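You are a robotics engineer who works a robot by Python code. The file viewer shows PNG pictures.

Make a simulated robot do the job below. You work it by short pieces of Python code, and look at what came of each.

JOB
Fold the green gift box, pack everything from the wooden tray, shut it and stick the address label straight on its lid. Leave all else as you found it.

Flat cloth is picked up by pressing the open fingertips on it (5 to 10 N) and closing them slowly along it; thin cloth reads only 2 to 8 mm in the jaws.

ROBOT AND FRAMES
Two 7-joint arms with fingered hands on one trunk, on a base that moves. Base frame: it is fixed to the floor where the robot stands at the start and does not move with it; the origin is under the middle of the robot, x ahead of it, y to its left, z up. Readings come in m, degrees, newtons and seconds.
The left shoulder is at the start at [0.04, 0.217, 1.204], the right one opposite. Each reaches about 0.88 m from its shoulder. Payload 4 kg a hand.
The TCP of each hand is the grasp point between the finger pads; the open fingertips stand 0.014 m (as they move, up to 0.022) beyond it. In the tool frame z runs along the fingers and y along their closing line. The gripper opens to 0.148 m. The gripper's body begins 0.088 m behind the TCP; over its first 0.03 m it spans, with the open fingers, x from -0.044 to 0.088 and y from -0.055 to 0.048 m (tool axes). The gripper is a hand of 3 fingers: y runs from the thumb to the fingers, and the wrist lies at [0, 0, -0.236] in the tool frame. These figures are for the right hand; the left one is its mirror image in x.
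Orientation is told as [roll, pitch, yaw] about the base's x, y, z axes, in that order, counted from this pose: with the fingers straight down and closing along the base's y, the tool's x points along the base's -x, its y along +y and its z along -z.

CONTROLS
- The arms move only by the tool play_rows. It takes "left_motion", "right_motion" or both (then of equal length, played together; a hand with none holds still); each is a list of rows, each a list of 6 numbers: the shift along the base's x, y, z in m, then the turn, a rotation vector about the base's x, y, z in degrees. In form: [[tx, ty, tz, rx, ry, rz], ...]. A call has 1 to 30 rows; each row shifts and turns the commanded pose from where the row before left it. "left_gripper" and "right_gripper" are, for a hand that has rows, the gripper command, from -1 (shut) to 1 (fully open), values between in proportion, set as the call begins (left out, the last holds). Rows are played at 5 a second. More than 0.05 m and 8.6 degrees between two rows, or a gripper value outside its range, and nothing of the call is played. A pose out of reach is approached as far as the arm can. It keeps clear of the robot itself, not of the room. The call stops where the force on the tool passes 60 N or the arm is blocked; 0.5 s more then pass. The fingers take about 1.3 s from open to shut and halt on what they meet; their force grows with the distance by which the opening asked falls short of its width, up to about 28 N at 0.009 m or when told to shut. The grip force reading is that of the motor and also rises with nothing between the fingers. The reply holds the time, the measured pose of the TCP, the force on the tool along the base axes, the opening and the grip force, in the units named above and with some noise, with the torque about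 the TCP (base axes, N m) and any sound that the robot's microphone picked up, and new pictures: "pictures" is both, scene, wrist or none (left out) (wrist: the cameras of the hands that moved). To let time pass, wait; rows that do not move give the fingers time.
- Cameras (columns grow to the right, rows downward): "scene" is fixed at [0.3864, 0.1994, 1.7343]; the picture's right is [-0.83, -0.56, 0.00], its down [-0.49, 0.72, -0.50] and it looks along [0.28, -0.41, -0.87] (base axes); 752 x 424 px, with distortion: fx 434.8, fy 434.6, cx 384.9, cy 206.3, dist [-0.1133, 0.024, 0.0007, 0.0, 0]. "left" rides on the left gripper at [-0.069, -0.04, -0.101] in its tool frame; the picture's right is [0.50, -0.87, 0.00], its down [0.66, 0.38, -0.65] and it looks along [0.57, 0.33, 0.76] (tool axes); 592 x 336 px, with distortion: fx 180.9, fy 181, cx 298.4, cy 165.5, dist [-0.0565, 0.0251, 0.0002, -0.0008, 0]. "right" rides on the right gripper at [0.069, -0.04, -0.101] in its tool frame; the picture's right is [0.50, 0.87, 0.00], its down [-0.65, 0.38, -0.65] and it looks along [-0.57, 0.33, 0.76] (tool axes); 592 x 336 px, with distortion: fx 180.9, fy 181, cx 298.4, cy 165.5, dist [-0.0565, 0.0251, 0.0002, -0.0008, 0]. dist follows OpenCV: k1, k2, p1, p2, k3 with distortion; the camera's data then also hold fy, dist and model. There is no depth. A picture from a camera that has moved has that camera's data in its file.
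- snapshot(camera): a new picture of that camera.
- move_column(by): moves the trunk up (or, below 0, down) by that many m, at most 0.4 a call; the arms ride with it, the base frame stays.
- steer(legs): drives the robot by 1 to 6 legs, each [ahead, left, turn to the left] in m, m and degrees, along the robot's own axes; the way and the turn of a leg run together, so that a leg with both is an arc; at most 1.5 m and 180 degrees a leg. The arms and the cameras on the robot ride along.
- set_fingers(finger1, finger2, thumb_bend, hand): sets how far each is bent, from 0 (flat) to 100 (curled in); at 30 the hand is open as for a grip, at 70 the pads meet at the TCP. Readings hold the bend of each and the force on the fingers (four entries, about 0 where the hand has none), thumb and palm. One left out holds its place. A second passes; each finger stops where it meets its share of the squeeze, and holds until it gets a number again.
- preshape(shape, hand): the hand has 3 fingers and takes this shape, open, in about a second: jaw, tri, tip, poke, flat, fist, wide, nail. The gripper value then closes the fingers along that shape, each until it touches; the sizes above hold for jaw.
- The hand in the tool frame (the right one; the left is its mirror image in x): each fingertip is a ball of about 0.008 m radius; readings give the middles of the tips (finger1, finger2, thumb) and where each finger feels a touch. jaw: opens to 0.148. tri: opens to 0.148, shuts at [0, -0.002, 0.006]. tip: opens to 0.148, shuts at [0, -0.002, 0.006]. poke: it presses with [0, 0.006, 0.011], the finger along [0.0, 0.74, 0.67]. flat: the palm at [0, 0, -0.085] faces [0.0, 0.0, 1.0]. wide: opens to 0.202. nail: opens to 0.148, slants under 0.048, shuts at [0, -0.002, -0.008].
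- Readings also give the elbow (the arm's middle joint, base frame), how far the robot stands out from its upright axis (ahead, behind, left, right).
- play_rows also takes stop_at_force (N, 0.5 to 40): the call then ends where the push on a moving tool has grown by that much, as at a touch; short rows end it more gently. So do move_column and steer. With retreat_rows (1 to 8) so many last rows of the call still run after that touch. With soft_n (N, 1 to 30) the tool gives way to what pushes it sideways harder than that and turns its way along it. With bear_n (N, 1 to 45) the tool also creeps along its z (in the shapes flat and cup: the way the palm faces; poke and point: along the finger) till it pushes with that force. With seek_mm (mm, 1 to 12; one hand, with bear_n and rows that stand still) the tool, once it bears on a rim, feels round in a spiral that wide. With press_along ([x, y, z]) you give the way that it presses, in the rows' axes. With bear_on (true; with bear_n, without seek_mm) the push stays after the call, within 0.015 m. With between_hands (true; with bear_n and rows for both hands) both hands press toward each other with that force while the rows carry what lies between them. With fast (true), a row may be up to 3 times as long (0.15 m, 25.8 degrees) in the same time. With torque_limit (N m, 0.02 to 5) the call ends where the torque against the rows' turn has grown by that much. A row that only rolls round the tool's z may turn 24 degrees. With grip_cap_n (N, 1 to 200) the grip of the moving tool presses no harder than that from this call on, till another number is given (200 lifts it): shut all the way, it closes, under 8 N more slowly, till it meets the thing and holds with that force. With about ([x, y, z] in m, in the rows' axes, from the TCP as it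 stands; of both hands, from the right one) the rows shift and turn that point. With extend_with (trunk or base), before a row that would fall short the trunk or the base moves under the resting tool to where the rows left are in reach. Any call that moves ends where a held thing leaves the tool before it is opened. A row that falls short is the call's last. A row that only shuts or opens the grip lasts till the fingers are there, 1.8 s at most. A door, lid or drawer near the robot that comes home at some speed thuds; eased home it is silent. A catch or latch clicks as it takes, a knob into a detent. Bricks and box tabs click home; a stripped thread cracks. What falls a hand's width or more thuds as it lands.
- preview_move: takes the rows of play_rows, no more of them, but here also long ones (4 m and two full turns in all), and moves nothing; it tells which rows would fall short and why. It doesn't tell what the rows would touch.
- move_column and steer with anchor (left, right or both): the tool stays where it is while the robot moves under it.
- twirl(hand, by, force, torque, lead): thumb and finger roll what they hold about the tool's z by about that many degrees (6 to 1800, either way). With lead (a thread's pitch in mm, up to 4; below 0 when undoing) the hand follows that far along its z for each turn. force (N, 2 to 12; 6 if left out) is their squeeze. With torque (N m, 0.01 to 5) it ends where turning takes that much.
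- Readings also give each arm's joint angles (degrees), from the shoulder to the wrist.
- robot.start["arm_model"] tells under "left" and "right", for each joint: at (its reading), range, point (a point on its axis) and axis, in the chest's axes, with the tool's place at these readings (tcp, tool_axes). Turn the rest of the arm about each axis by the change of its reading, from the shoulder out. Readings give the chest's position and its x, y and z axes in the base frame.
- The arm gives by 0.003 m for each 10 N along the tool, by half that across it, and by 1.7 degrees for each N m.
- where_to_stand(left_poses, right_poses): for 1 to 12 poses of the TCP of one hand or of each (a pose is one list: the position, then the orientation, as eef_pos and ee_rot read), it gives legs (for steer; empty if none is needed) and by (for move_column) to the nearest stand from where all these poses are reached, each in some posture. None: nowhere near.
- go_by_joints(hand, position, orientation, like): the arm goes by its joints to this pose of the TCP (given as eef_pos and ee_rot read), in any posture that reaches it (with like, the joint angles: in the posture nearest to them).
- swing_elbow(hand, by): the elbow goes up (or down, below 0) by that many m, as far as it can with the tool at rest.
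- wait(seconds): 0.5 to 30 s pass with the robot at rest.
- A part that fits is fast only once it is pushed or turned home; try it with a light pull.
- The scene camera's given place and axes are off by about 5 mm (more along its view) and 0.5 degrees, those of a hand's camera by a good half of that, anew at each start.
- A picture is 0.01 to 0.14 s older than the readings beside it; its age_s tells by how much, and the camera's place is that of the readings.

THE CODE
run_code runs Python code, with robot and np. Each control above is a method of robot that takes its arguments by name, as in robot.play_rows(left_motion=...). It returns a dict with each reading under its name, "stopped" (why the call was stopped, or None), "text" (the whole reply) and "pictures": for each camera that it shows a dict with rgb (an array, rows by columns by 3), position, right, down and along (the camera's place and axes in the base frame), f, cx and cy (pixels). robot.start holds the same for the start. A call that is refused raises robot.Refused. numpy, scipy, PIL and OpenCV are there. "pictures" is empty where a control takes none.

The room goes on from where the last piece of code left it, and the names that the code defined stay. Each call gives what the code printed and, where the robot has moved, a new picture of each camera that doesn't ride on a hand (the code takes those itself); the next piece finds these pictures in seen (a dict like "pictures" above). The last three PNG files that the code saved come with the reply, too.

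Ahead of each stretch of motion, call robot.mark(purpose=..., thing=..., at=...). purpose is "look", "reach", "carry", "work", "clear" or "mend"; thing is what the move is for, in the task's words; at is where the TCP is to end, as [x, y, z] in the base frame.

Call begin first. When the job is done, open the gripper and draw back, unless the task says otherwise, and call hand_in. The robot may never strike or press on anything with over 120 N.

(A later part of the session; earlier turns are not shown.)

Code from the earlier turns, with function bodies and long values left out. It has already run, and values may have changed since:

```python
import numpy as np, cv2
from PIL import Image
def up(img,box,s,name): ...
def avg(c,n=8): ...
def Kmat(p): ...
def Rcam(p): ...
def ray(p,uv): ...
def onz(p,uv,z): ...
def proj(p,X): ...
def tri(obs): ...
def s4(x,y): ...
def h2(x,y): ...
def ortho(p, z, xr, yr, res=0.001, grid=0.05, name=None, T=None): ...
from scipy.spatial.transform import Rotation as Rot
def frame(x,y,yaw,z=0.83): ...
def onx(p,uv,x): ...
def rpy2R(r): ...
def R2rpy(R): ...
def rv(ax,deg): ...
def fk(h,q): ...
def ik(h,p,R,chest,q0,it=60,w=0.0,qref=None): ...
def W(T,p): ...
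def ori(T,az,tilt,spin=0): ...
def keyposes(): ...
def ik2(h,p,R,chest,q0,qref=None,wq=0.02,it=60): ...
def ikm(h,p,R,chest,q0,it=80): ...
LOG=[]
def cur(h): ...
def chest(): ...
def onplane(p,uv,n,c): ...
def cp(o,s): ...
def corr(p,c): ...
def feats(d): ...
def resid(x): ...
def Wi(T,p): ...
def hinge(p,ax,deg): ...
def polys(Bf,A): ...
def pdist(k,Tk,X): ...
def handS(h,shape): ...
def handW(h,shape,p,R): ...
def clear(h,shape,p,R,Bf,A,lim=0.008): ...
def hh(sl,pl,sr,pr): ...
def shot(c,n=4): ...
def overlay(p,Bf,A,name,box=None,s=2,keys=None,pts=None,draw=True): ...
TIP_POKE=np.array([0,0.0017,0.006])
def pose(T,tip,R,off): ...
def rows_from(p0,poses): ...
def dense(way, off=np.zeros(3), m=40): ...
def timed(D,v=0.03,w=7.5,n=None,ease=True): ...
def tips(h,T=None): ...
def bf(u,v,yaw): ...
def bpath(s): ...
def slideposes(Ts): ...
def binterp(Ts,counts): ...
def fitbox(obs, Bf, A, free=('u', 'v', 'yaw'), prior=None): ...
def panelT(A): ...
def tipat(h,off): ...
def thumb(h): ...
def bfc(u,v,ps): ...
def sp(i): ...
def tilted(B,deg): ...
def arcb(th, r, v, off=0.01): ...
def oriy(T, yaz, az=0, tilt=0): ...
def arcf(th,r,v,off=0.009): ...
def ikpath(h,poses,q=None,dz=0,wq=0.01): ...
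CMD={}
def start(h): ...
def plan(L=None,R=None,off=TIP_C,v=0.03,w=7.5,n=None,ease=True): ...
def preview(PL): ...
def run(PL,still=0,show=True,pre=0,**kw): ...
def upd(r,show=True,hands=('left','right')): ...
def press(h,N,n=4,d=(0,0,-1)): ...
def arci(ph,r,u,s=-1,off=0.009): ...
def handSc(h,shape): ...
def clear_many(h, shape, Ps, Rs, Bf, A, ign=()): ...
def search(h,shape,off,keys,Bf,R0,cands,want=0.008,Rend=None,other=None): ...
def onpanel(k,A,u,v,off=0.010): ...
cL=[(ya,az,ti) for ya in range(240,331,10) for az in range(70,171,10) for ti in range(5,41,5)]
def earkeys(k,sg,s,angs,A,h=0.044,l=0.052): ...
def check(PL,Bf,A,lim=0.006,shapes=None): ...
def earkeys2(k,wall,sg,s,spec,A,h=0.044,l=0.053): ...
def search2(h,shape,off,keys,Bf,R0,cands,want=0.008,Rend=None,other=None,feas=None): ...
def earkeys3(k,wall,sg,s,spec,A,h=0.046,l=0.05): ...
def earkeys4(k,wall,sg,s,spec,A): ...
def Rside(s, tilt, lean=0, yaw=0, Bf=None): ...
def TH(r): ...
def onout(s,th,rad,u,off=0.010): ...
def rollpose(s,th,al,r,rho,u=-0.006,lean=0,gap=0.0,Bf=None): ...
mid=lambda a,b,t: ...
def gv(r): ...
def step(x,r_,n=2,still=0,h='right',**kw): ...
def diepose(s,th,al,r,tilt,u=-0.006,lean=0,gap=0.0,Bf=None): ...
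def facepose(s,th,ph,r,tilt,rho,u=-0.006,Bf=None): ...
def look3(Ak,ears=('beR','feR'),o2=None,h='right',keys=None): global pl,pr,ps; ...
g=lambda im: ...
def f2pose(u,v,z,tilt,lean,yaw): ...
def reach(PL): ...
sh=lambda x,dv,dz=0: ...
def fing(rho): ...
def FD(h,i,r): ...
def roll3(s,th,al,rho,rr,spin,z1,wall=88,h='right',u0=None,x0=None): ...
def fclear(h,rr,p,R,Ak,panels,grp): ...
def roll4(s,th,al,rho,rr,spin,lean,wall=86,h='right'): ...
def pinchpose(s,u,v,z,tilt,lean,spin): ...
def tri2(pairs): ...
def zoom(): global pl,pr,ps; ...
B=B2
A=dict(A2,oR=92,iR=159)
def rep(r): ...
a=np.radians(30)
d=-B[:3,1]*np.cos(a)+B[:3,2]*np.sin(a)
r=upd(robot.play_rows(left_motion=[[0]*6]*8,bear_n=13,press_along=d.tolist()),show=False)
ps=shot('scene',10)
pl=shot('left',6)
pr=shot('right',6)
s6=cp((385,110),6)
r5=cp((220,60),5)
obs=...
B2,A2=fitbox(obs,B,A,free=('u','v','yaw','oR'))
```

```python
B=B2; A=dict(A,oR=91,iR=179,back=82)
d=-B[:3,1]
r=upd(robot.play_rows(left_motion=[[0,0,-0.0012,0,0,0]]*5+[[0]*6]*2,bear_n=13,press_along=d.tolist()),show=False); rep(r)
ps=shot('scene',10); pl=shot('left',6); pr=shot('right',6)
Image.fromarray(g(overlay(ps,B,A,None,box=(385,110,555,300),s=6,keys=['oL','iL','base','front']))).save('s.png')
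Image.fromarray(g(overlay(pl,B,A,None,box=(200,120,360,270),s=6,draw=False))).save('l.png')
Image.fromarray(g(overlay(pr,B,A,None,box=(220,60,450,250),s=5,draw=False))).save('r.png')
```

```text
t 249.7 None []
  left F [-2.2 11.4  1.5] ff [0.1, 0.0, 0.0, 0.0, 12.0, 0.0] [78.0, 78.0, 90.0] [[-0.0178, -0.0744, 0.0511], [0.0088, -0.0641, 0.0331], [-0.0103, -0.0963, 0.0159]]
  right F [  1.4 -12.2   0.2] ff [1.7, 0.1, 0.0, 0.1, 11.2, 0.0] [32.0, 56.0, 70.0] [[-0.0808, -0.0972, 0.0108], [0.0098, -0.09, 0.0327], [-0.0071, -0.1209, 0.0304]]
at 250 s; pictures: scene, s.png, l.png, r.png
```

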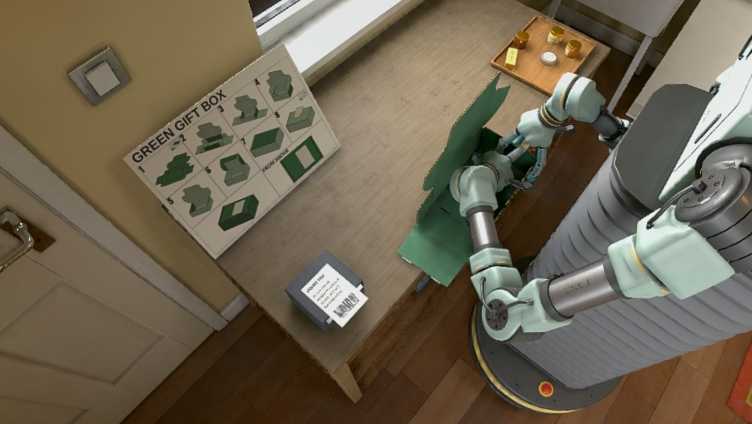

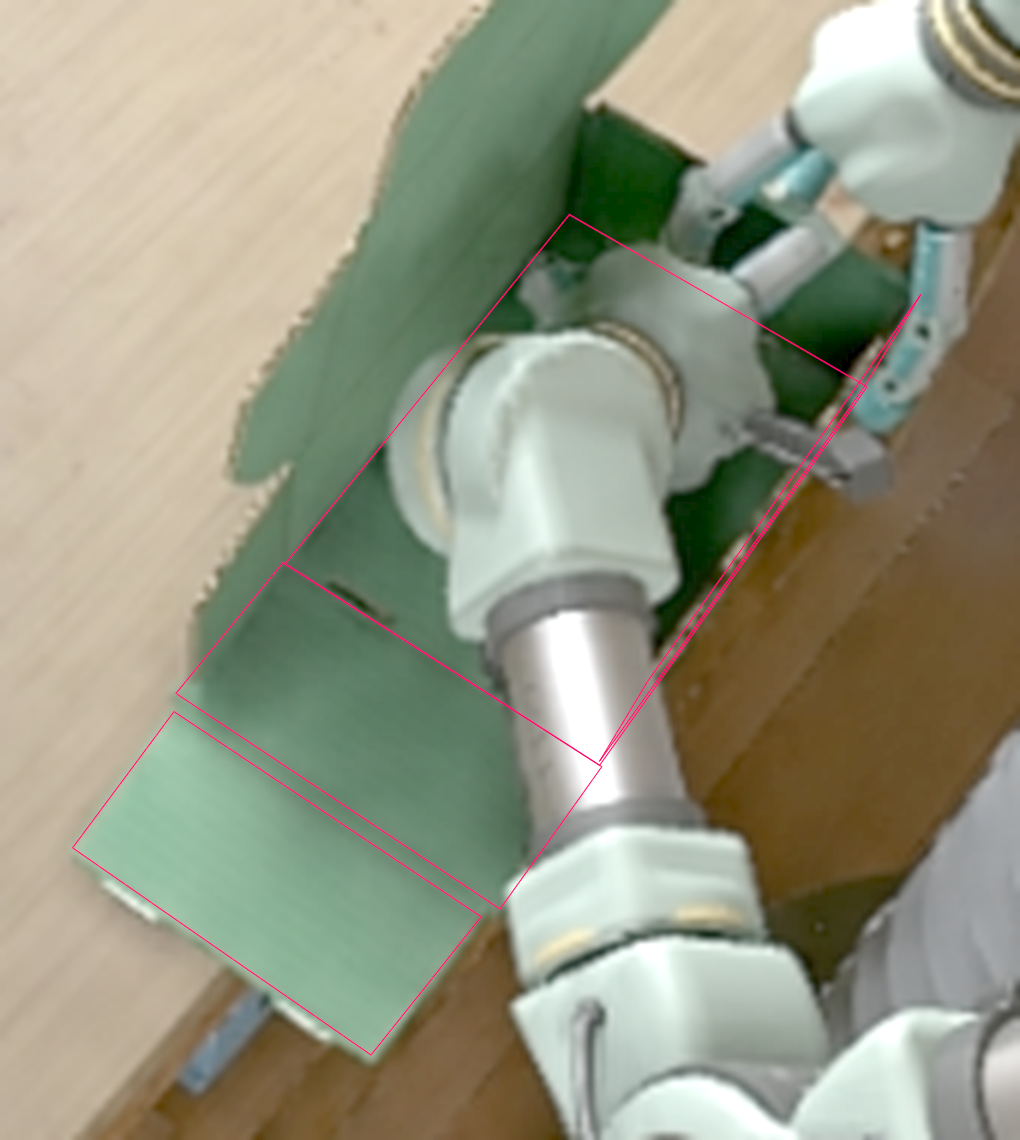

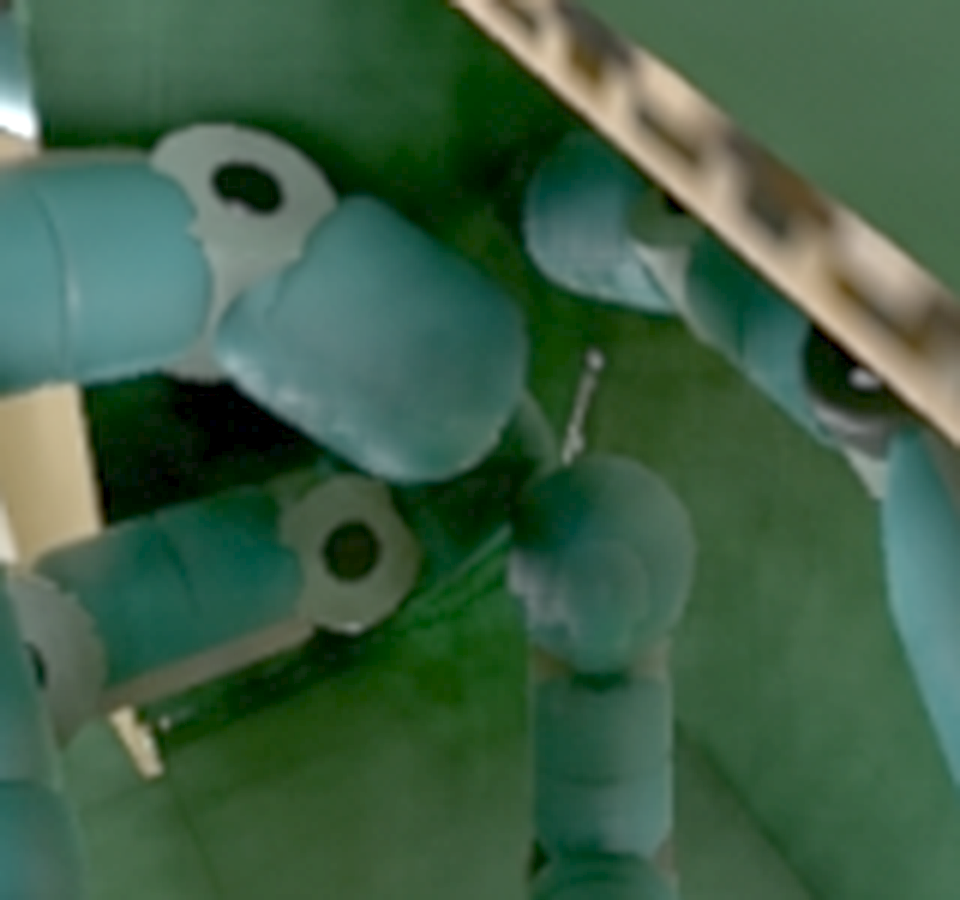

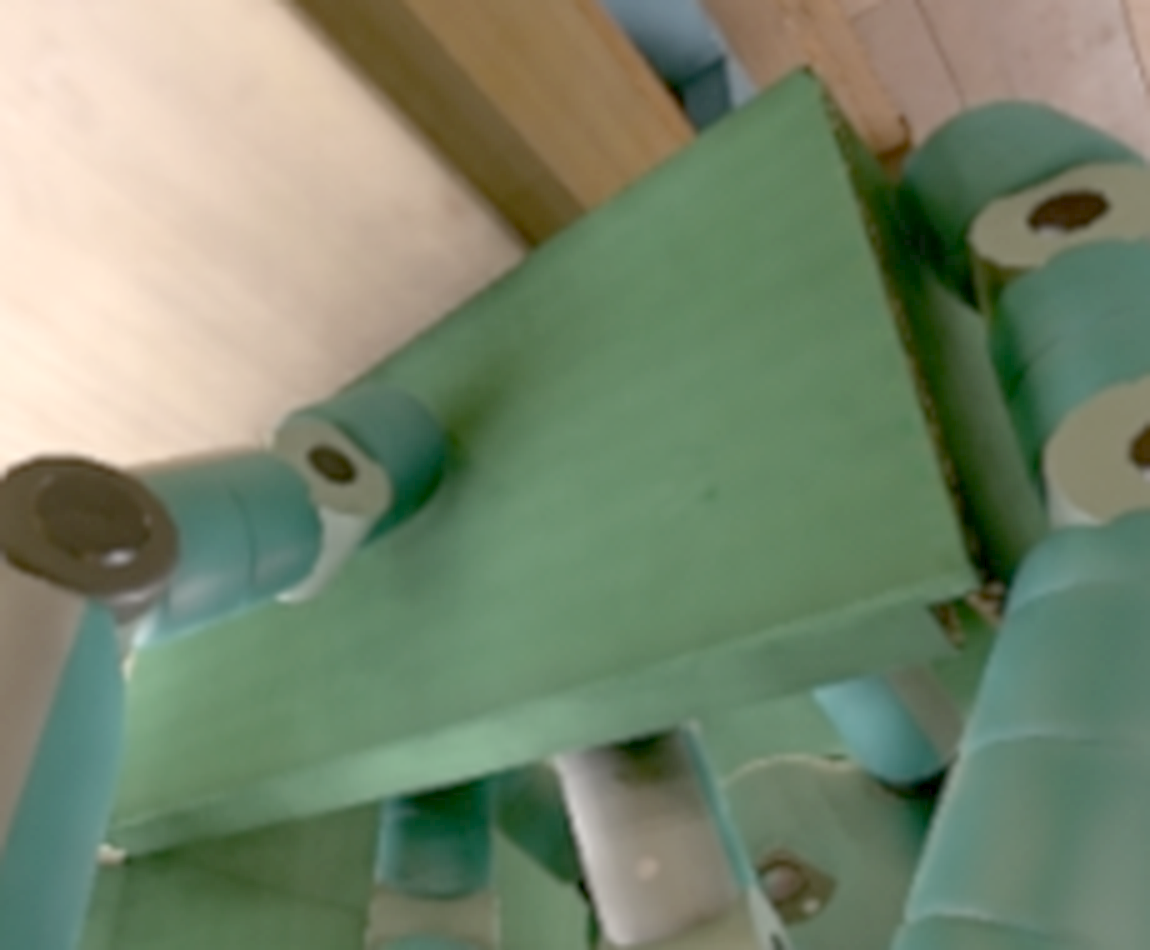

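```python
r=upd(robot.play_rows(left_motion=[[0,0,-0.0012,0,0,0]]*5+[[0]*6]*2,bear_n=13,press_along=d.tolist()),show=False); rep(r)
ps=shot('scene',10); pl=shot('left',6); pr=shot('right',6)
Image.fromarray(g(overlay(ps,B,A,None,box=(385,110,555,300),s=6,keys=['oL','iL','base','front']))).save('s.png')
Image.fromarray(g(overlay(pl,B,A,None,box=(200,120,360,270),s=6,draw=False))).save('l.png')
Image.fromarray(g(overlay(pr,B,A,None,box=(220,60,450,250),s=5,draw=False))).save('r.png')
```

```text
t 251.8 None []
  left F [-1.  12.7  5.7] ff [0.1, 0.0, 0.0, 0.1, 12.8, 0.1] [78.0, 78.0, 92.0] [[-0.0162, -0.0746, 0.0472], [0.0104, -0.0643, 0.0292], [-0.0084, -0.0966, 0.0118]]
  right F [  1.7 -11.9   0.9] ff [1.9, 0.1, 0.0, 0.0, 11.4, 0.0] [33.0, 56.0, 70.0] [[-0.081, -0.0974, 0.0107], [0.0097, -0.09, 0.0325], [-0.0075, -0.1212, 0.0302]]
at 252 s; pictures: scene, s.png, l.png, r.png
```

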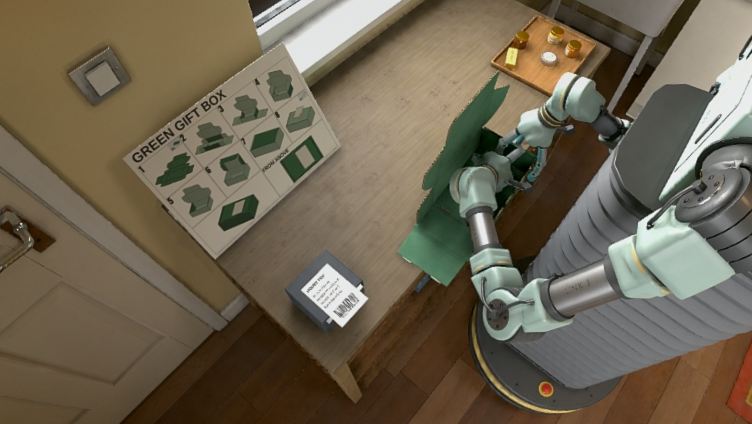

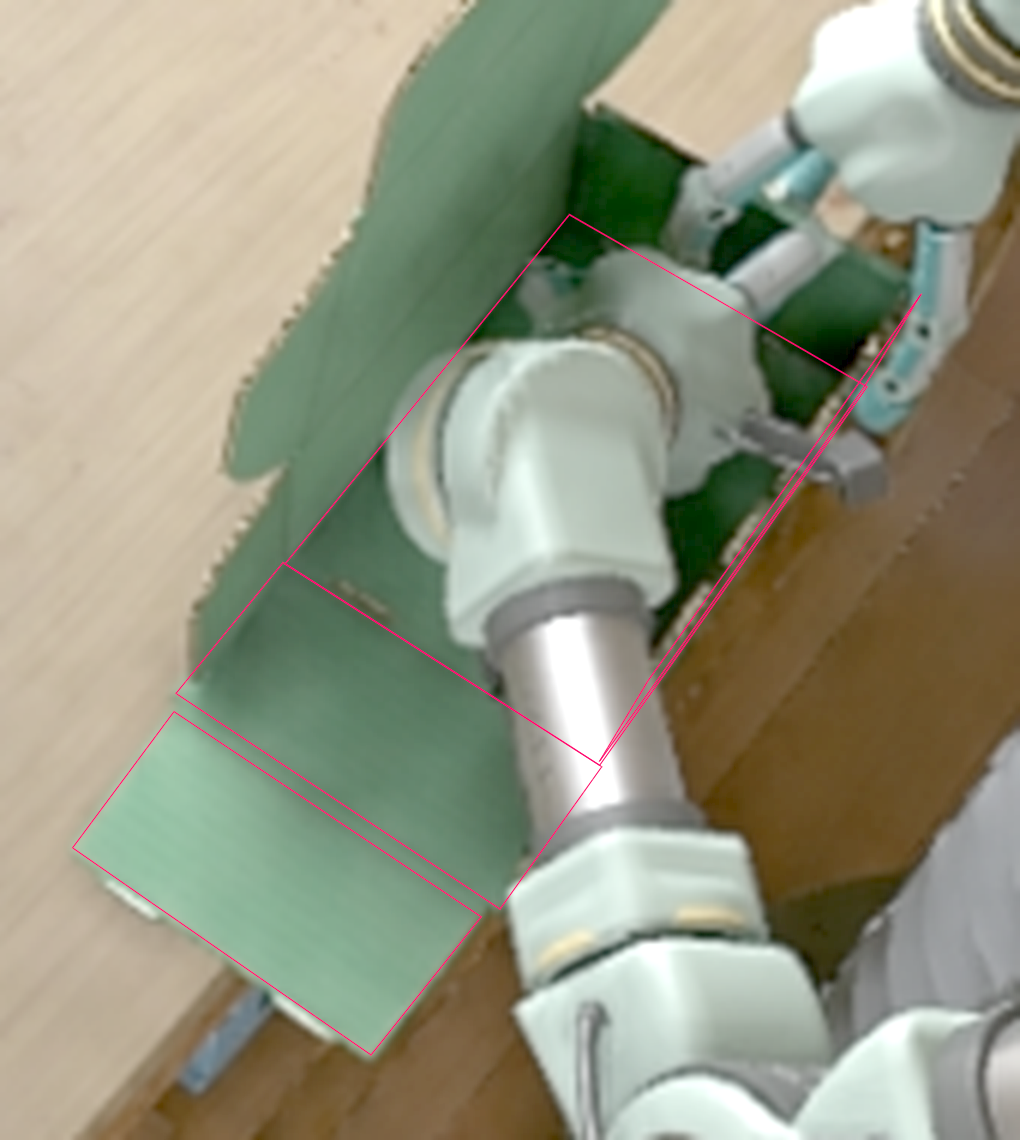

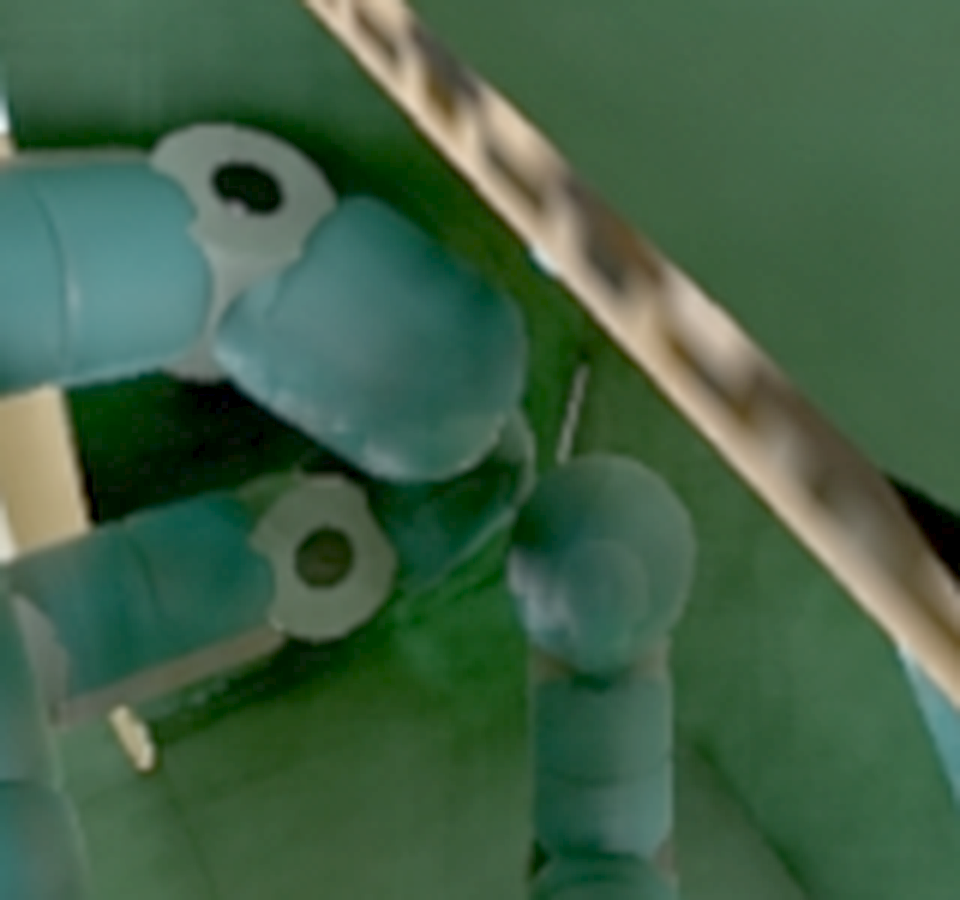

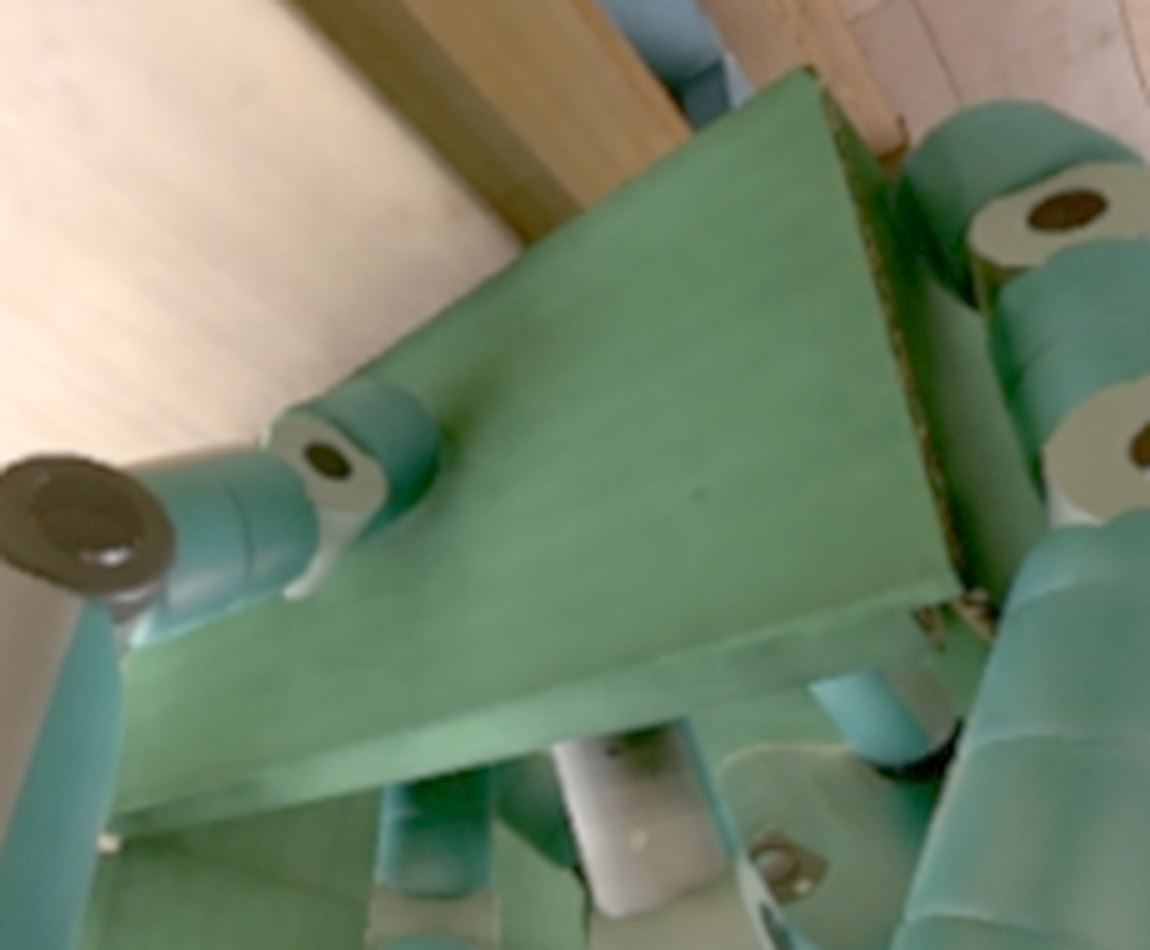

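```python
r=upd(robot.set_fingers(finger2=72,thumb_bend=72,hand='right'),show=False); rep(r)
r=upd(robot.play_rows(right_motion=[[0,0,-0.0015,0,0,0]]*5+[[0]*6]*2),show=False); rep(r)
def lk():
    global ps,pl,pr
    ps=shot('scene',10); pl=shot('left',6); pr=shot('right',6)
    Image.fromarray(g(overlay(ps,B,A,None,box=(385,110,555,300),s=6,keys=['oL','iL','base','front']))).save('s.png')
    Image.fromarray(g(overlay(pl,B,A,None,box=(200,120,360,270),s=6,draw=False))).save('l.png')
    Image.fromarray(g(overlay(pr,B,A,None,box=(220,60,450,250),s=5,draw=False))).save('r.png')
lk()
```

```text
t 253.3 None []
  left F [1.3 6.4 2.5] ff [0.0, 0.1, 0.1, 0.1, 9.1, 0.1] [78.0, 78.0, 89.0] [[-0.0178, -0.078, 0.0466], [0.0089, -0.0676, 0.0287], [-0.0115, -0.0998, 0.0087]]
  right F [-1.3 -5.7  3.4] ff [1.4, 6.9, 0.0, 0.1, 13.9, 0.0] [33.0, 66.0, 70.0] [[-0.0799, -0.094, 0.0138], [-0.0002, -0.1017, 0.0344], [-0.006, -0.1223, 0.0316]]
t 255.2 None ['heard: click, click']
  left F [1.6 7.3 1.8] ff [0.1, 0.0, 0.0, 0.1, 9.9, 0.1] [78.0, 78.0, 89.0] [[-0.0163, -0.0788, 0.0463], [0.0103, -0.0684, 0.0284], [-0.0094, -0.1005, 0.0086]]
  right F [-2.4 -8.  14.8] ff [3.1, 8.2, 0.0, 0.0, 15.4, 0.0] [32.0, 66.0, 70.0] [[-0.0801, -0.0931, 0.0109], [-0.0002, -0.1046, 0.0313], [-0.0064, -0.1244, 0.0285]]
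at 255 s; pictures: scene, s.png, l.png, r.png
```

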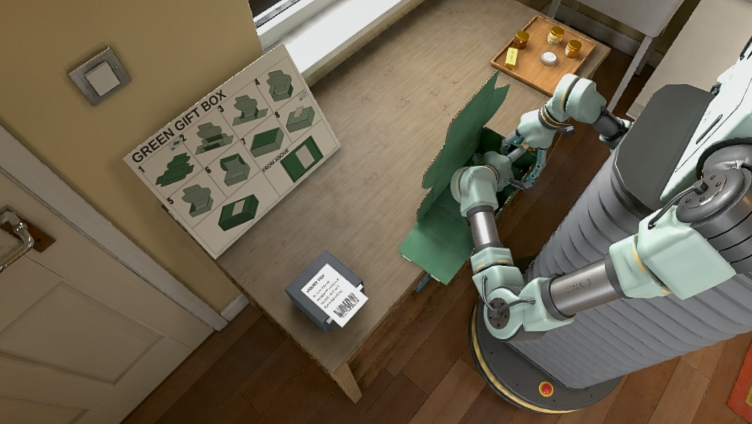

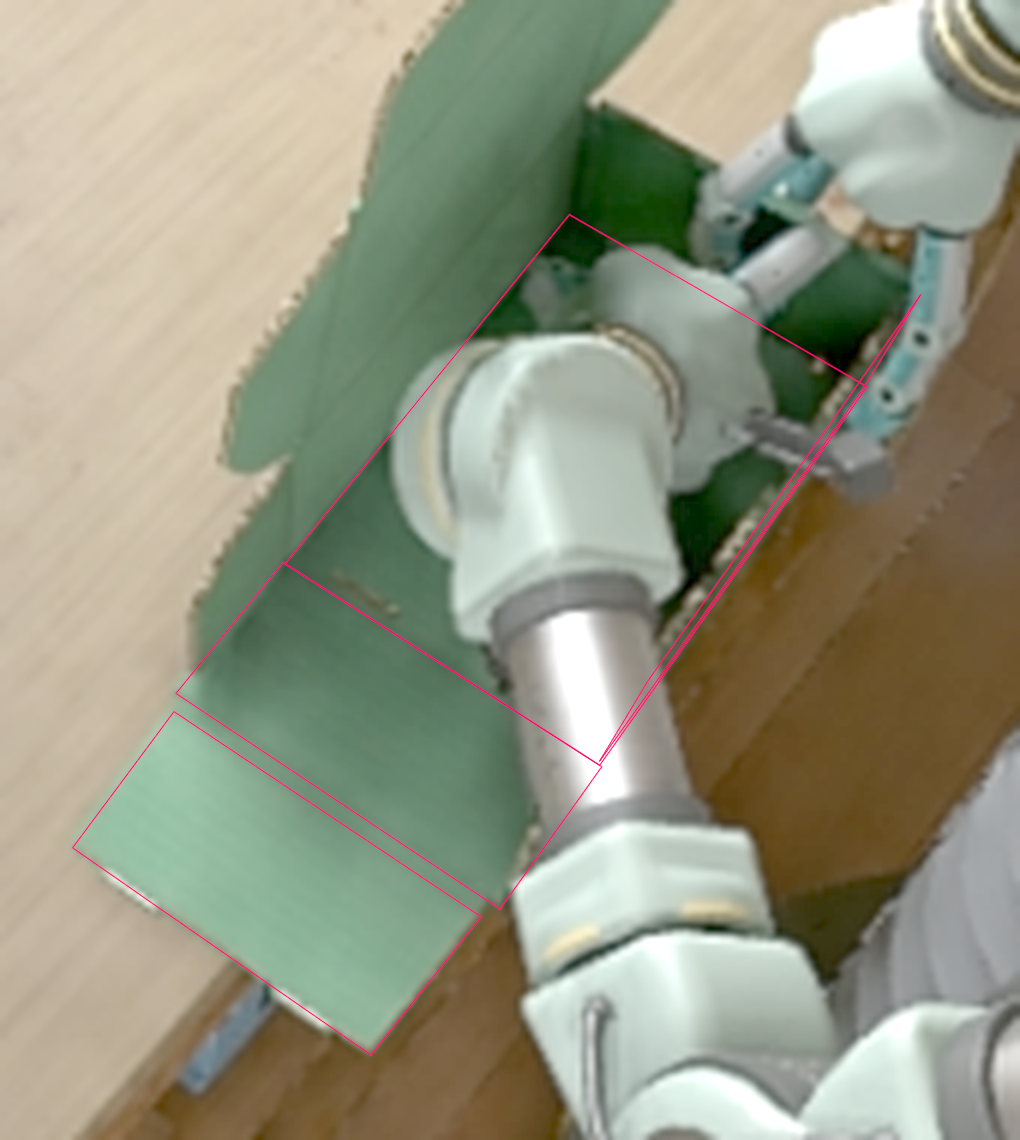

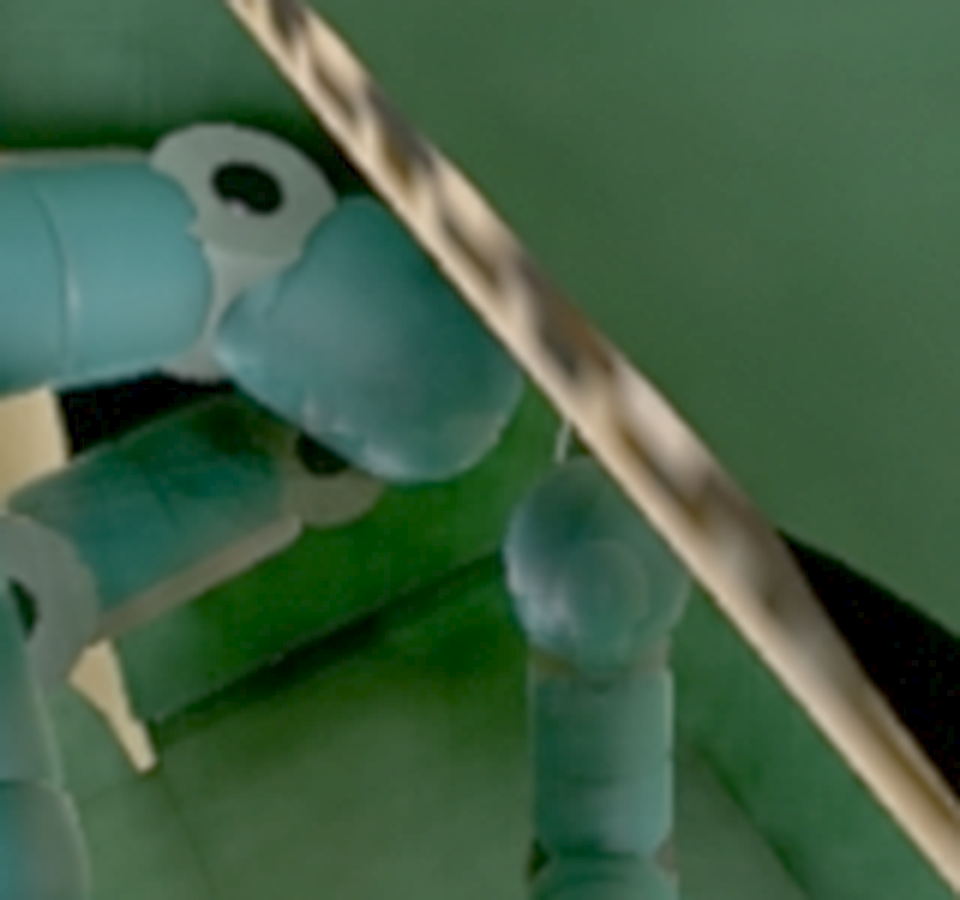

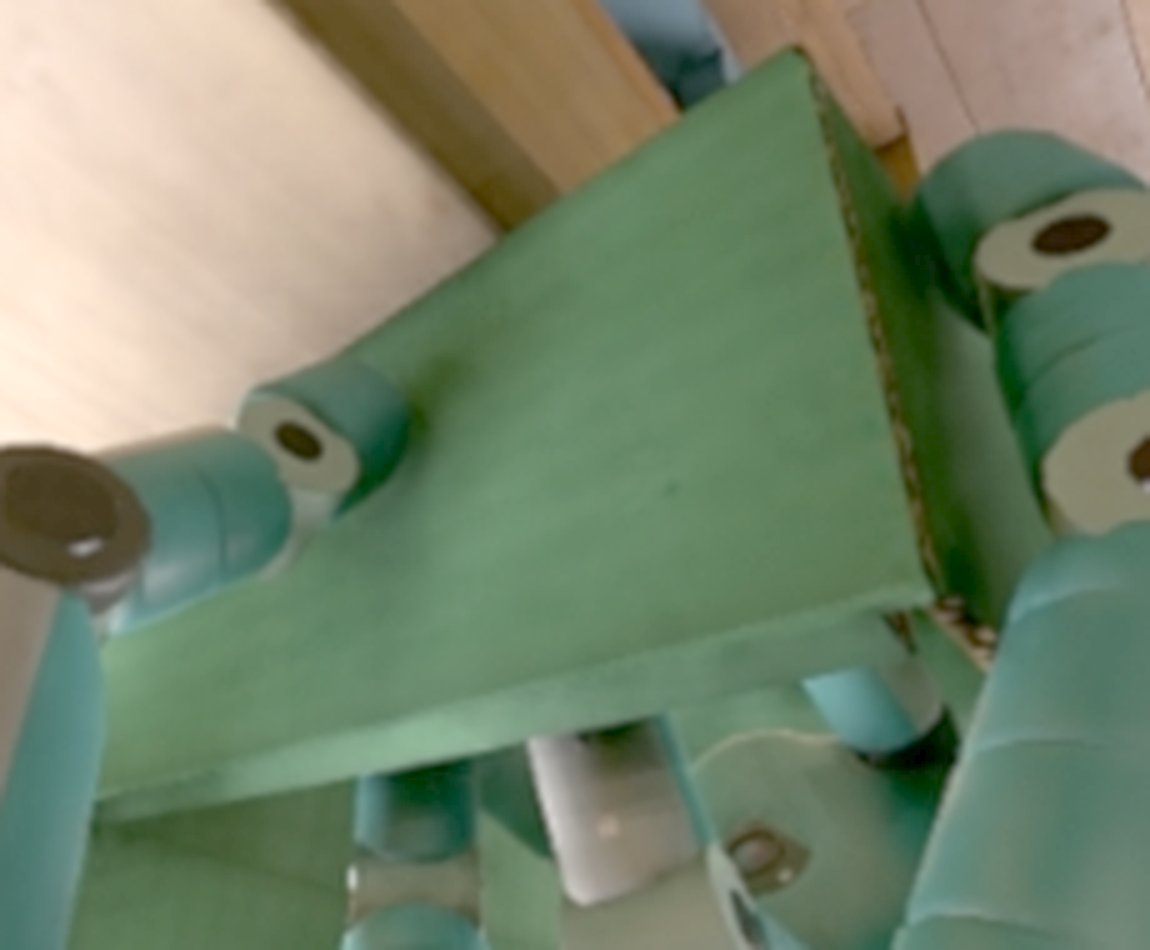

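```python
Bl=bf(0.029,0.100,-0.8)
for r in LOG:
    t=r.get('time_s')
    if t and 150<t<217 and 'right_eef_pos' in r:
        p=np.array(r['right_eef_pos']); R=rpy2R(r['right_ee_rot']); X=Wi(Bl,np.array(r['right_fingertips'])@R.T+p)*1000; z=Bl[:3,:3].T@R[:,2]
        print(t,'tilt',round(np.degrees(np.arctan2(z[1],-z[2]))),'f1',X[0].round().astype(int),'f2',X[1].round().astype(int),'th',X[2].round().astype(int),[r['right_finger forces'][i] for i in (0,1,4)],'F',(Bl[:3,:3].T@np.array(r['right_wrist_force'])).round().astype(int),'gap',r['right_finger_gap'],r['right_grasp_force'],'S' if r['stopped'] else '')
```

```text
152.5 tilt 72 f1 [ -86 -288   98] f2 [ -54 -294   98] th [ -63 -258   78] [0.0, 0.1, 0.1] F [ 0  0 -1] gap 0.0 0.1 
153.4 tilt 72 f1 [-128 -231  116] f2 [   8 -260  115] th [ -68 -281    1] [0.0, 0.0, 0.0] F [-1  0  0] gap 0.1466 0.1 
155.4 tilt 72 f1 [-119 -136   91] f2 [  21 -163   92] th [ -56 -187  -26] [0.0, 0.0, 0.1] F [0 0 0] gap 0.1467 0.1 
161.2 tilt 60 f1 [-83 -64 158] f2 [ 59 -68 158] th [ -14 -128   52] [0.0, 0.0, 3.0] F [-2 -3  0] gap 0.1474 0.1 
162.3 tilt 57 f1 [-65 -69 132] f2 [ 51 -71 133] th [  -9 -133   41] [0.9, 1.9, 4.7] F [-1 -3  1] gap 0.1324 4.9 
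163.4 tilt 52 f1 [-62 -67 118] f2 [ 50 -69 119] th [  -6 -137   32] [0.7, 2.0, 4.9] F [-3 -4  4] gap 0.1263 5.2 
166.1 tilt 70 f1 [ -73 -201  147] f2 [  57 -205  148] th [  -8 -242   40] [0.0, 0.0, 0.0] F [0 0 0] gap 0.137 0.0 
168.2 tilt 70 f1 [ -25 -203   82] f2 [  11 -204   82] th [  -8 -216   45] [0.0, 0.0, 0.1] F [1 1 0] gap 0.0443 1.8 
173.0 tilt 60 f1 [ -31 -101   99] f2 [  18 -103   99] th [  -8 -124   60] [0.1, 0.4, 2.4] F [ 0 -3 -1] gap 0.0429 0.1 
175.3 tilt 35 f1 [-31 -85  90] f2 [ 19 -86  91] th [  -7 -121   65] [9.0, 0.1, 0.0] F [-2 -4  8] gap 0.0419 0.1 
178.0 tilt 70 f1 [ -37 -186   85] f2 [  14 -187   86] th [ -12 -201   45] [0.0, 0.0, 0.0] F [ 0  0 -1] gap 0.0422 0.1 
180.9 tilt 50 f1 [-160  -90   50] f2 [-110  -95   57] th [-134 -120   21] [0.0, 0.4, 0.1] F [-1  0  1] gap 0.0422 0.0 
183.9 tilt 50 f1 [-133  -90   52] f2 [-78 -95  58] th [-106 -120   22] [0.0, 3.5, 0.0] F [-3  0  0] gap 0.0427 0.1 S
187.5 tilt 70 f1 [ -34 -212   90] f2 [  19 -214   92] th [  -9 -228   50] [0.0, 0.0, 0.0] F [0 0 0] gap 0.0427 0.2 
190.4 tilt 70 f1 [ -33 -210   91] f2 [  19 -211   93] th [  -8 -225   51] [0.0, 0.0, 0.0] F [0 0 0] gap 0.0427 0.1 
191.8 tilt 70 f1 [ -33 -210   91] f2 [  19 -211   93] th [  -8 -225   51] [0.0, 0.1, 0.0] F [0 0 0] gap 0.0427 0.1 
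192.5 tilt 70 f1 [ -33 -210   91] f2 [  19 -211   93] th [  -8 -225   50] [0.0, 0.0, 0.1] F [0 0 0] gap 0.0427 0.1 
194.1 tilt 70 f1 [ -33 -210   91] f2 [  19 -211   93] th [  -8 -225   51] [0.0, 0.0, 0.0] F [-1  1  0] gap 0.0427 0.0 
195.8 tilt 70 f1 [ -33 -210   91] f2 [  19 -212   93] th [  -8 -226   50] [0.0, 0.0, 0.0] F [0 0 0] gap 0.0427 0.1 
196.8 tilt 70 f1 [ -33 -210   91] f2 [  19 -211   93] th [  -8 -225   50] [0.1, 0.0, 0.0] F [ 0 -1  0] gap 0.0427 0.1 
198.2 tilt 70 f1 [ -33 -213   90] f2 [  19 -214   92] th [  -8 -228   50] [0.0, 0.0, 0.0] F [0 0 0] gap 0.0427 0.0 
199.7 tilt 70 f1 [ -33 -213   90] f2 [  19 -214   92] th [  -8 -228   50] [0.0, 0.0, 0.0] F [ 0 -1  0] gap 0.0427 0.0 
201.2 tilt 70 f1 [ -33 -213   90] f2 [  19 -214   92] th [  -8 -228   50] [0.0, 0.0, 0.0] F [0 0 0] gap 0.0427 0.1 
202.6 tilt 70 f1 [ -33 -211   91] f2 [  20 -213   93] th [  -8 -227   51] [0.0, 0.0, 0.1] F [ 0  0 -1] gap 0.0427 0.0 
203.3 tilt 70 f1 [ -33 -212   91] f2 [  19 -213   93] th [  -8 -227   51] [0.0, 0.0, 0.0] F [-1  0  0] gap 0.0427 0.1 
205.4 tilt 70 f1 [ -23 -175   79] f2 [  29 -174   81] th [   2 -189   39] [0.0, 0.0, 0.0] F [1 1 0] gap 0.0427 0.0 
210.0 tilt 44 f1 [-25 -95  92] f2 [ 23 -94  93] th [   1 -127   62] [5.5, 0.1, 0.0] F [ 0 -2  6] gap 0.0417 0.0 
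211.8 tilt 32 f1 [-26 -91  86] f2 [ 24 -89  92] th [   2 -127   66] [9.9, 0.1, 0.0] F [1 0 9] gap 0.0403 0.0 S
215.0 tilt 58 f1 [ -25 -104   95] f2 [  24 -102   96] th [   0 -127   58] [0.1, 0.0, 0.8] F [ 1 -1  0] gap 0.0425 0.0 
216.6 tilt 58 f1 [-77 -92 121] f2 [  30 -101   99] th [   0 -127   58] [0.0, 0.1, 0.8] F [-1 -1  1] gap 0.0903 0.2
at 255 s; pictures: none, as the robot has not moved
```

```python
s6=cp((385,110),6); r5=cp((220,60),5)
obs=[(pr,r5(797,47),'oR',(-0.075,-0.1112)),(pr,r5(932,595),'oR',(-0.075,-0.1848)),(pr,r5(500,233),'oR',(-0.075,-0.1112),(0.075,-0.1112)),
     (ps,s6(78,843),'iL',(0.068,0.2618)),(ps,s6(372,1052),'iL',(-0.068,0.2618)),(ps,s6(366,593),'base',(0.039,0.1055)),(ps,s6(605,103),'oR',(0.075,-0.1848))]
B,A=fitbox(obs,B,A,free=('u','v','yaw','oR')); A.update(oR=90,iR=180,back=82,front=85)
print(len(cL),cL[:3],cL[-3:],[sorted(set(x[i] for x in cL)) for i in range(3)])
res=[]
for yaz in range(40,125,10):
  for az in range(-160,-85,10):
    for t in range(14,40,4):
        R=oriy(B,yaz,az,t); S,N=handS('right',0.008); Xb=(S[:,:3]@R.T)@B[:3,:3]; j=(Xb[:,2]-S[:,3]).argmin()
        p=W(B,[0.015,0.0,0.008])-R@S[j,:3]
        cl=[x for x in clear('right',0.008,p,R,B,dict(A,back=90,iL=90,oL=90),0.03) if x[1] not in('base','table')]
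        res.append((min([x[0] for x in cl]+[30]),yaz,az,t,N[j],cl[:2]))
res.sort(key=lambda x:-x[0])
for x in res[:10]: print(x)
print([x for x in res if x[1] in(90,100)][:4])
Rc=B[:3,:3].T@cur('right')[1]; print(Rc.round(2))
```

```text
{'u': (0.0209, 0.0005), 'v': (0.1, 0.0006), 'yaw': (3.2, 0.2), 'oR': (91.0, 1.1)} res [-0.5  0.5 -0.3 -0.2  3.   0.6 -1.8  1.9 -2.5  1.1 -1.2 -1.1  0. ]
880 [(240, 70, 5), (240, 70, 10), (240, 70, 15)] [(330, 170, 30), (330, 170, 35), (330, 170, 40)] [[240, 250, 260, 270, 280, 290, 300, 310, 320, 330], [70, 80, 90, 100, 110, 120, 130, 140, 150, 160, 170], [5, 10, 15, 20, 25, 30, 35, 40]]
(13, 40, -120, 30, 'thtip', [(13, 'tuck', 'wrist'), (14, 'front', 'cam')])
(11, 40, -120, 34, 'thtip', [(11, 'front', 'cam'), (18, 'iL', 'f12')])
(11, 110, -150, 18, 'f1tip', [(11, 'iL', 'f21'), (11, 'tuck', 'wrist')])
(10, 40, -140, 38, 'thtip', [(10, 'front', 'cam'), (10, 'front', 'palm')])
(10, 40, -130, 30, 'thtip', [(10, 'front', 'cam'), (12, 'iL', 'f11')])
(10, 70, -150, 30, 'thtip', [(10, 'front', 'cam'), (10, 'iL', 'f11')])
(9, 40, -130, 26, 'thtip', [(9, 'iL', 'f11'), (11, 'iL', 'f12')])
(9, 50, -140, 34, 'thtip', [(9, 'front', 'cam'), (12, 'iL', 'f11')])
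(9, 50, -130, 26, 'thtip', [(9, 'front', 'cam'), (10, 'iL', 'f11')])
(9, 50, -120, 30, 'thtip', [(9, 'front', 'cam'), (14, 'tuck', 'wrist')])
[(5, 100, -160, 18, 'f1tip', [(5, 'front', 'cam'), (13, 'iL', 'f21')]), (5, 100, -150, 18, 'f1tip', [(5, 'front', 'cam'), (12, 'tuck', 'wrist')]), (4, 90, -150, 14, 'thtip', [(4, 'tuck', 'wrist'), (8, 'iL', 'f11')]), (4, 100, -130, 18, 'thtip', [(4, 'front', 'cam'), (4, 'tuck', 'wrist')])]
[[-0.92 -0.25  0.3 ]
 [-0.23  0.97  0.12]
 [-0.32  0.05 -0.95]]
at 255 s; pictures: none, as the robot has not moved
```

```python
res=[]; S,N=handS('right',0.008); R0=cur('right')[1]
for yaz in range(40,125,10):
  for az in range(-180,-95,10):
    for t in range(10,36,4):
        R=oriy(B,yaz,az,t); Xb=(S[:,:3]@R.T)@B[:3,:3]; j=(Xb[:,2]-S[:,3]).argmin()
        for u,v in [(0.005,-0.02),(0.015,-0.02),(0.005,-0.005),(0.015,-0.005)]:
            p=W(B,[u,v,0.008])-R@S[j,:3]; X=S[:,:3]@R.T+p; T=panelT(dict(A,back=88,iL=90,oL=90))
            m=min(((pdist(k,B@T[k],X)-S[:,3]).min(),k) for k in ('front','back','lid','tuck','wR','iR','sR','iL'))
            ang=np.degrees(np.linalg.norm(Rot.from_matrix(R@R0.T).as_rotvec()))
            res.append((round(m[0]*1000),m[1],yaz,az,t,u,v,N[j],round(ang)))
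res.sort(key=lambda x:-(min(x[0],15)-x[-1]/8))
for x in res[:8]: print(x)
```

```text
(15, 'front', 100, -180, 14, 0.005, -0.02, 'f1tip', 9)
(16, 'sR', 110, -170, 14, 0.005, -0.02, 'f1tip', 9)
(20, 'front', 110, -180, 14, 0.005, -0.02, 'f1tip', 10)
(15, 'sR', 110, -180, 18, 0.015, -0.02, 'f1tip', 10)
(14, 'tuck', 100, -180, 14, 0.015, -0.02, 'f1tip', 9)
(17, 'sR', 120, -170, 14, 0.005, -0.02, 'f1tip', 17)
(15, 'iL', 120, -180, 14, 0.005, -0.02, 'f1tip', 18)
(15, 'iL', 120, -180, 18, 0.005, -0.02, 'f1tip', 18)
at 255 s; pictures: none, as the robot has not moved
```

```python
res=[]; Lfin=(W(B,[-0.003,0.107,0.02]),Rside(1,3,8))
for yaz in range(80,135,10):
  for az in range(-180,-115,10):
    for t in range(10,28,3):
        R=oriy(B,yaz,az,t); Xb=(S[:,:3]@R.T)@B[:3,:3]; j=(Xb[:,2]-S[:,3]).argmin()
        for u,v in [(0.008,-0.02),(0.008,-0.01),(0.008,0.0),(0.016,-0.012)]:
            p=W(B,[u,v,0.008])-R@S[j,:3]; X=S[:,:3]@R.T+p; T=panelT(dict(A,back=88,iL=90,oL=90))
            m=min([((pdist(k,B@T[k],X)-S[:,3]).min(),k) for k in ('front','back','lid','tuck','wR','iR','sR','iL')]+[(hh(0.02,Lfin,0.008,(p,R))[0]/1000,'hands')])
            ang=np.degrees(np.linalg.norm(Rot.from_matrix(R@R0.T).as_rotvec()))
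            res.append((round(m[0]*1000),m[1],yaz,az,t,u,v,N[j],round(ang),(p,R)))
res.sort(key=lambda x:-(min(x[0],15)-x[8]/10))
for x in res[:6]: print(x[:9])
HOLD=res[0][-1]; print(Wi(B,HOLD[0]))
cE=[(y,a,t) for y in range(-70,5,6) for a in range(90,150,6) for t in range(32,64,4)]
Ab=dict(A,beL=15)
spec=[(-2,82,80,84,0.036,0.056),(25,84,81,89,0.038,0.054),(50,86,81,91,0.042,0.053),(75,87,81,92,0.046,0.052),(100,86,81,92,0.048,0.052),(120,85,80,90,0.048,0.052),(137,84,80,90,0.048,0.052)]
keys=earkeys4('beL','back',1,1,spec,Ab)
KB=search2('left','poke',TIP_POKE,keys,B,cur('left')[1],cE,want=0.007,other=('right',0.008,*HOLD))
```

```text
(13, 'front', 110, -160, 16, 0.008, -0.01, 'f1tip', 6)
(13, 'tuck', 100, -160, 13, 0.008, -0.02, 'f1tip', 7)
(13, 'sR', 110, -170, 16, 0.008, -0.02, 'f1tip', 8)
(13, 'tuck', 110, -160, 13, 0.008, -0.02, 'f1tip', 8)
(14, 'front', 80, -150, 13, 0.008, -0.02, 'thtip', 25)
(13, 'front', 90, -170, 13, 0.008, -0.02, 'f1tip', 15)
[ 0.01407199 -0.01204669  0.01567719]
[0.09  0.165 0.033] (-70, 90, 60) 5
[0.063 0.162 0.038] (-70, 90, 60) 9
[0.042 0.15  0.043] (-64, 96, 60) 11
[0.028 0.131 0.047] (-58, 102, 60) 13
[0.024 0.108 0.051] (-52, 108, 60) 10
[0.029 0.09  0.051] (-40, 114, 60) 8
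[0.037 0.077 0.051] (-28, 120, 60) 7
at 255 s; pictures: none, as the robot has not moved
```

```python
spec[0]=(4,82,80,84,0.036,0.056)
keys=earkeys4('beL','back',1,1,spec,Ab)
cE=[(y,a,t) for y in range(-76,5,6) for a in range(90,150,6) for t in range(36,60,4)]
KB=search2('left','poke',TIP_POKE,keys,B,cur('left')[1],cE,want=0.006,other=('right',0.008,*HOLD))
Af=dict(A,beL=75,feL=0)
specf=[(-10,84,81,88,0.042,0.055),(20,86,82,91,0.042,0.054),(50,87,82,92,0.044,0.053),(75,87,82,92,0.046,0.052),(100,86,82,92,0.048,0.052),(120,85,82,90,0.048,0.052),(137,84,82,90,0.048,0.052)]
keysf=earkeys4('feL','front',-1,1,specf,Af)
cF=[(y,a,t) for y in range(-88,-10,6) for a in range(84,150,6) for t in range(28,60,4)]
KF=search2('left','poke',TIP_POKE,keysf,B,KB[3][1],cF,want=0.008,other=('right',0.008,*HOLD),Rend=Rside(1,75,0,30))
for k,(tip,cf) in zip(KB,keys): print([x for x in clear('left','poke',*k,B,cf[0][0],0.012) if x[2] not in('thtip',)][:4])
```

```text
[0.084 0.165 0.034] (-64, 90, 56) 5
[0.063 0.162 0.038] (-64, 90, 56) 9
[0.042 0.15  0.043] (-64, 90, 56) 12
[0.028 0.131 0.047] (-58, 96, 56) 13
[0.024 0.108 0.051] (-46, 102, 56) 14
[0.029 0.09  0.051] (-40, 108, 56) 7
[0.037 0.077 0.051] (-28, 114, 56) 6
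[-0.097  0.162  0.039] (-52, 108, 48) 10
[-0.067  0.163  0.042] (-52, 108, 48) 13
[-0.041  0.15   0.045] (-52, 108, 48) 14
[-0.028  0.131  0.047] (-52, 108, 48) 14
[-0.024  0.108  0.051] (-52, 108, 48) 9
[-0.029  0.09   0.051] (-52, 108, 48) 9
[-0.037  0.077  0.051] (-52, 108, 48) 9
[(-3, 'beL', 'th3'), (7, 'beL', 'f1tip'), (7, 'beL', 'th2'), (8, 'beL', 'f13')]
[(1, 'beL', 'th3'), (10, 'beL', 'f13'), (10, 'beL', 'th2'), (11, 'beL', 'f1tip')]
[(4, 'beL', 'th3')]
[(5, 'beL', 'th3')]
[(6, 'beL', 'th3')]
[(6, 'beL', 'th3'), (8, 'wL', 'f22'), (10, 'wL', 'f21')]
[(6, 'beL', 'th3'), (9, 'wL', 'f22'), (10, 'beL', 'f23'), (10, 'wL', 'f21')]
at 255 s; pictures: none, as the robot has not moved
```

```python
robot.mark(purpose='clear',thing='right side wall of the green gift box',at=list(map(float,cur('right')[0]+[0,0,0.08])))
CMD.clear()
Rl=cur('left')[1]
l1=pose(B,[-0.010,-0.075,0.022],Rl,TIP_POKE); l2=pose(B,[-0.008,0.01,0.05],mid(Rl,KB[0][1],0.3),TIP_POKE)
r1=(cur('right')[0]+np.array([0,0,0.001]),cur('right')[1])
PL=plan(L=[l1,l2],R=[r1],v=0.03); check(PL,B,A,0.004,{'right':[0.077,0.016,0.008]}) if False else None
r=run(PL,show=False); rep(r)
r=upd(robot.set_fingers(finger1=26,finger2=56,thumb_bend=62,hand='right'),show=False); rep(r)
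CMD.clear(); p,R=cur('right')
r2=(p+B[:3,:3]@np.array([-0.012,0,0.04]),R); r3=(p+B[:3,:3]@np.array([-0.018,0.004,0.082]),R)
l3=pose(B,[0.0,0.11,0.058],mid(Rl,KB[0][1],0.7),TIP_POKE)
PL=plan(L=[l3],R=[r2,r3],v=0.025); check(PL,B,A,0.004,{'right':[0.086,0.034,0.023]}); print(reach(PL))
```

```text
t 257.0 None []
  left F [-0.6 -0.5  0.3] ff [0.0, 0.0, 0.1, 0.0, 0.0, 0.0] [78.0, 78.0, 91.0] [[-0.0192, 0.0303, 0.0842], [0.0088, 0.0391, 0.0676], [-0.0114, 0.0078, 0.0471]]
  right F [-1.4 -4.4 12.5] ff [2.8, 8.6, 0.1, 0.0, 13.7, 0.0] [32.0, 66.0, 70.0] [[-0.0803, -0.0832, 0.0101], [-0.0008, -0.0969, 0.0308], [-0.007, -0.1166, 0.028]]
t 258.2 None []
  left F [-0.   0.1  1.1] ff [0.0, 0.0, 0.1, 0.0, 0.0, 0.1] [78.0, 78.0, 91.0] [[-0.019, 0.0297, 0.085], [0.009, 0.0385, 0.0684], [-0.0112, 0.0072, 0.0479]]
  right F [ 0.2  0.5 -0.1] ff [0.3, 0.0, 0.0, 0.0, 0.1, 0.0] [25.0, 56.0, 62.0] [[-0.0894, -0.0789, 0.0063], [0.0144, -0.0829, 0.0341], [-0.0013, -0.1272, 0.0232]]
right 0 [(-1, 'front', 'f11'), (-1, 'front', 'f12')]
hands (86, 'thtip', 'f23')
True
at 258 s; pictures: scene
```

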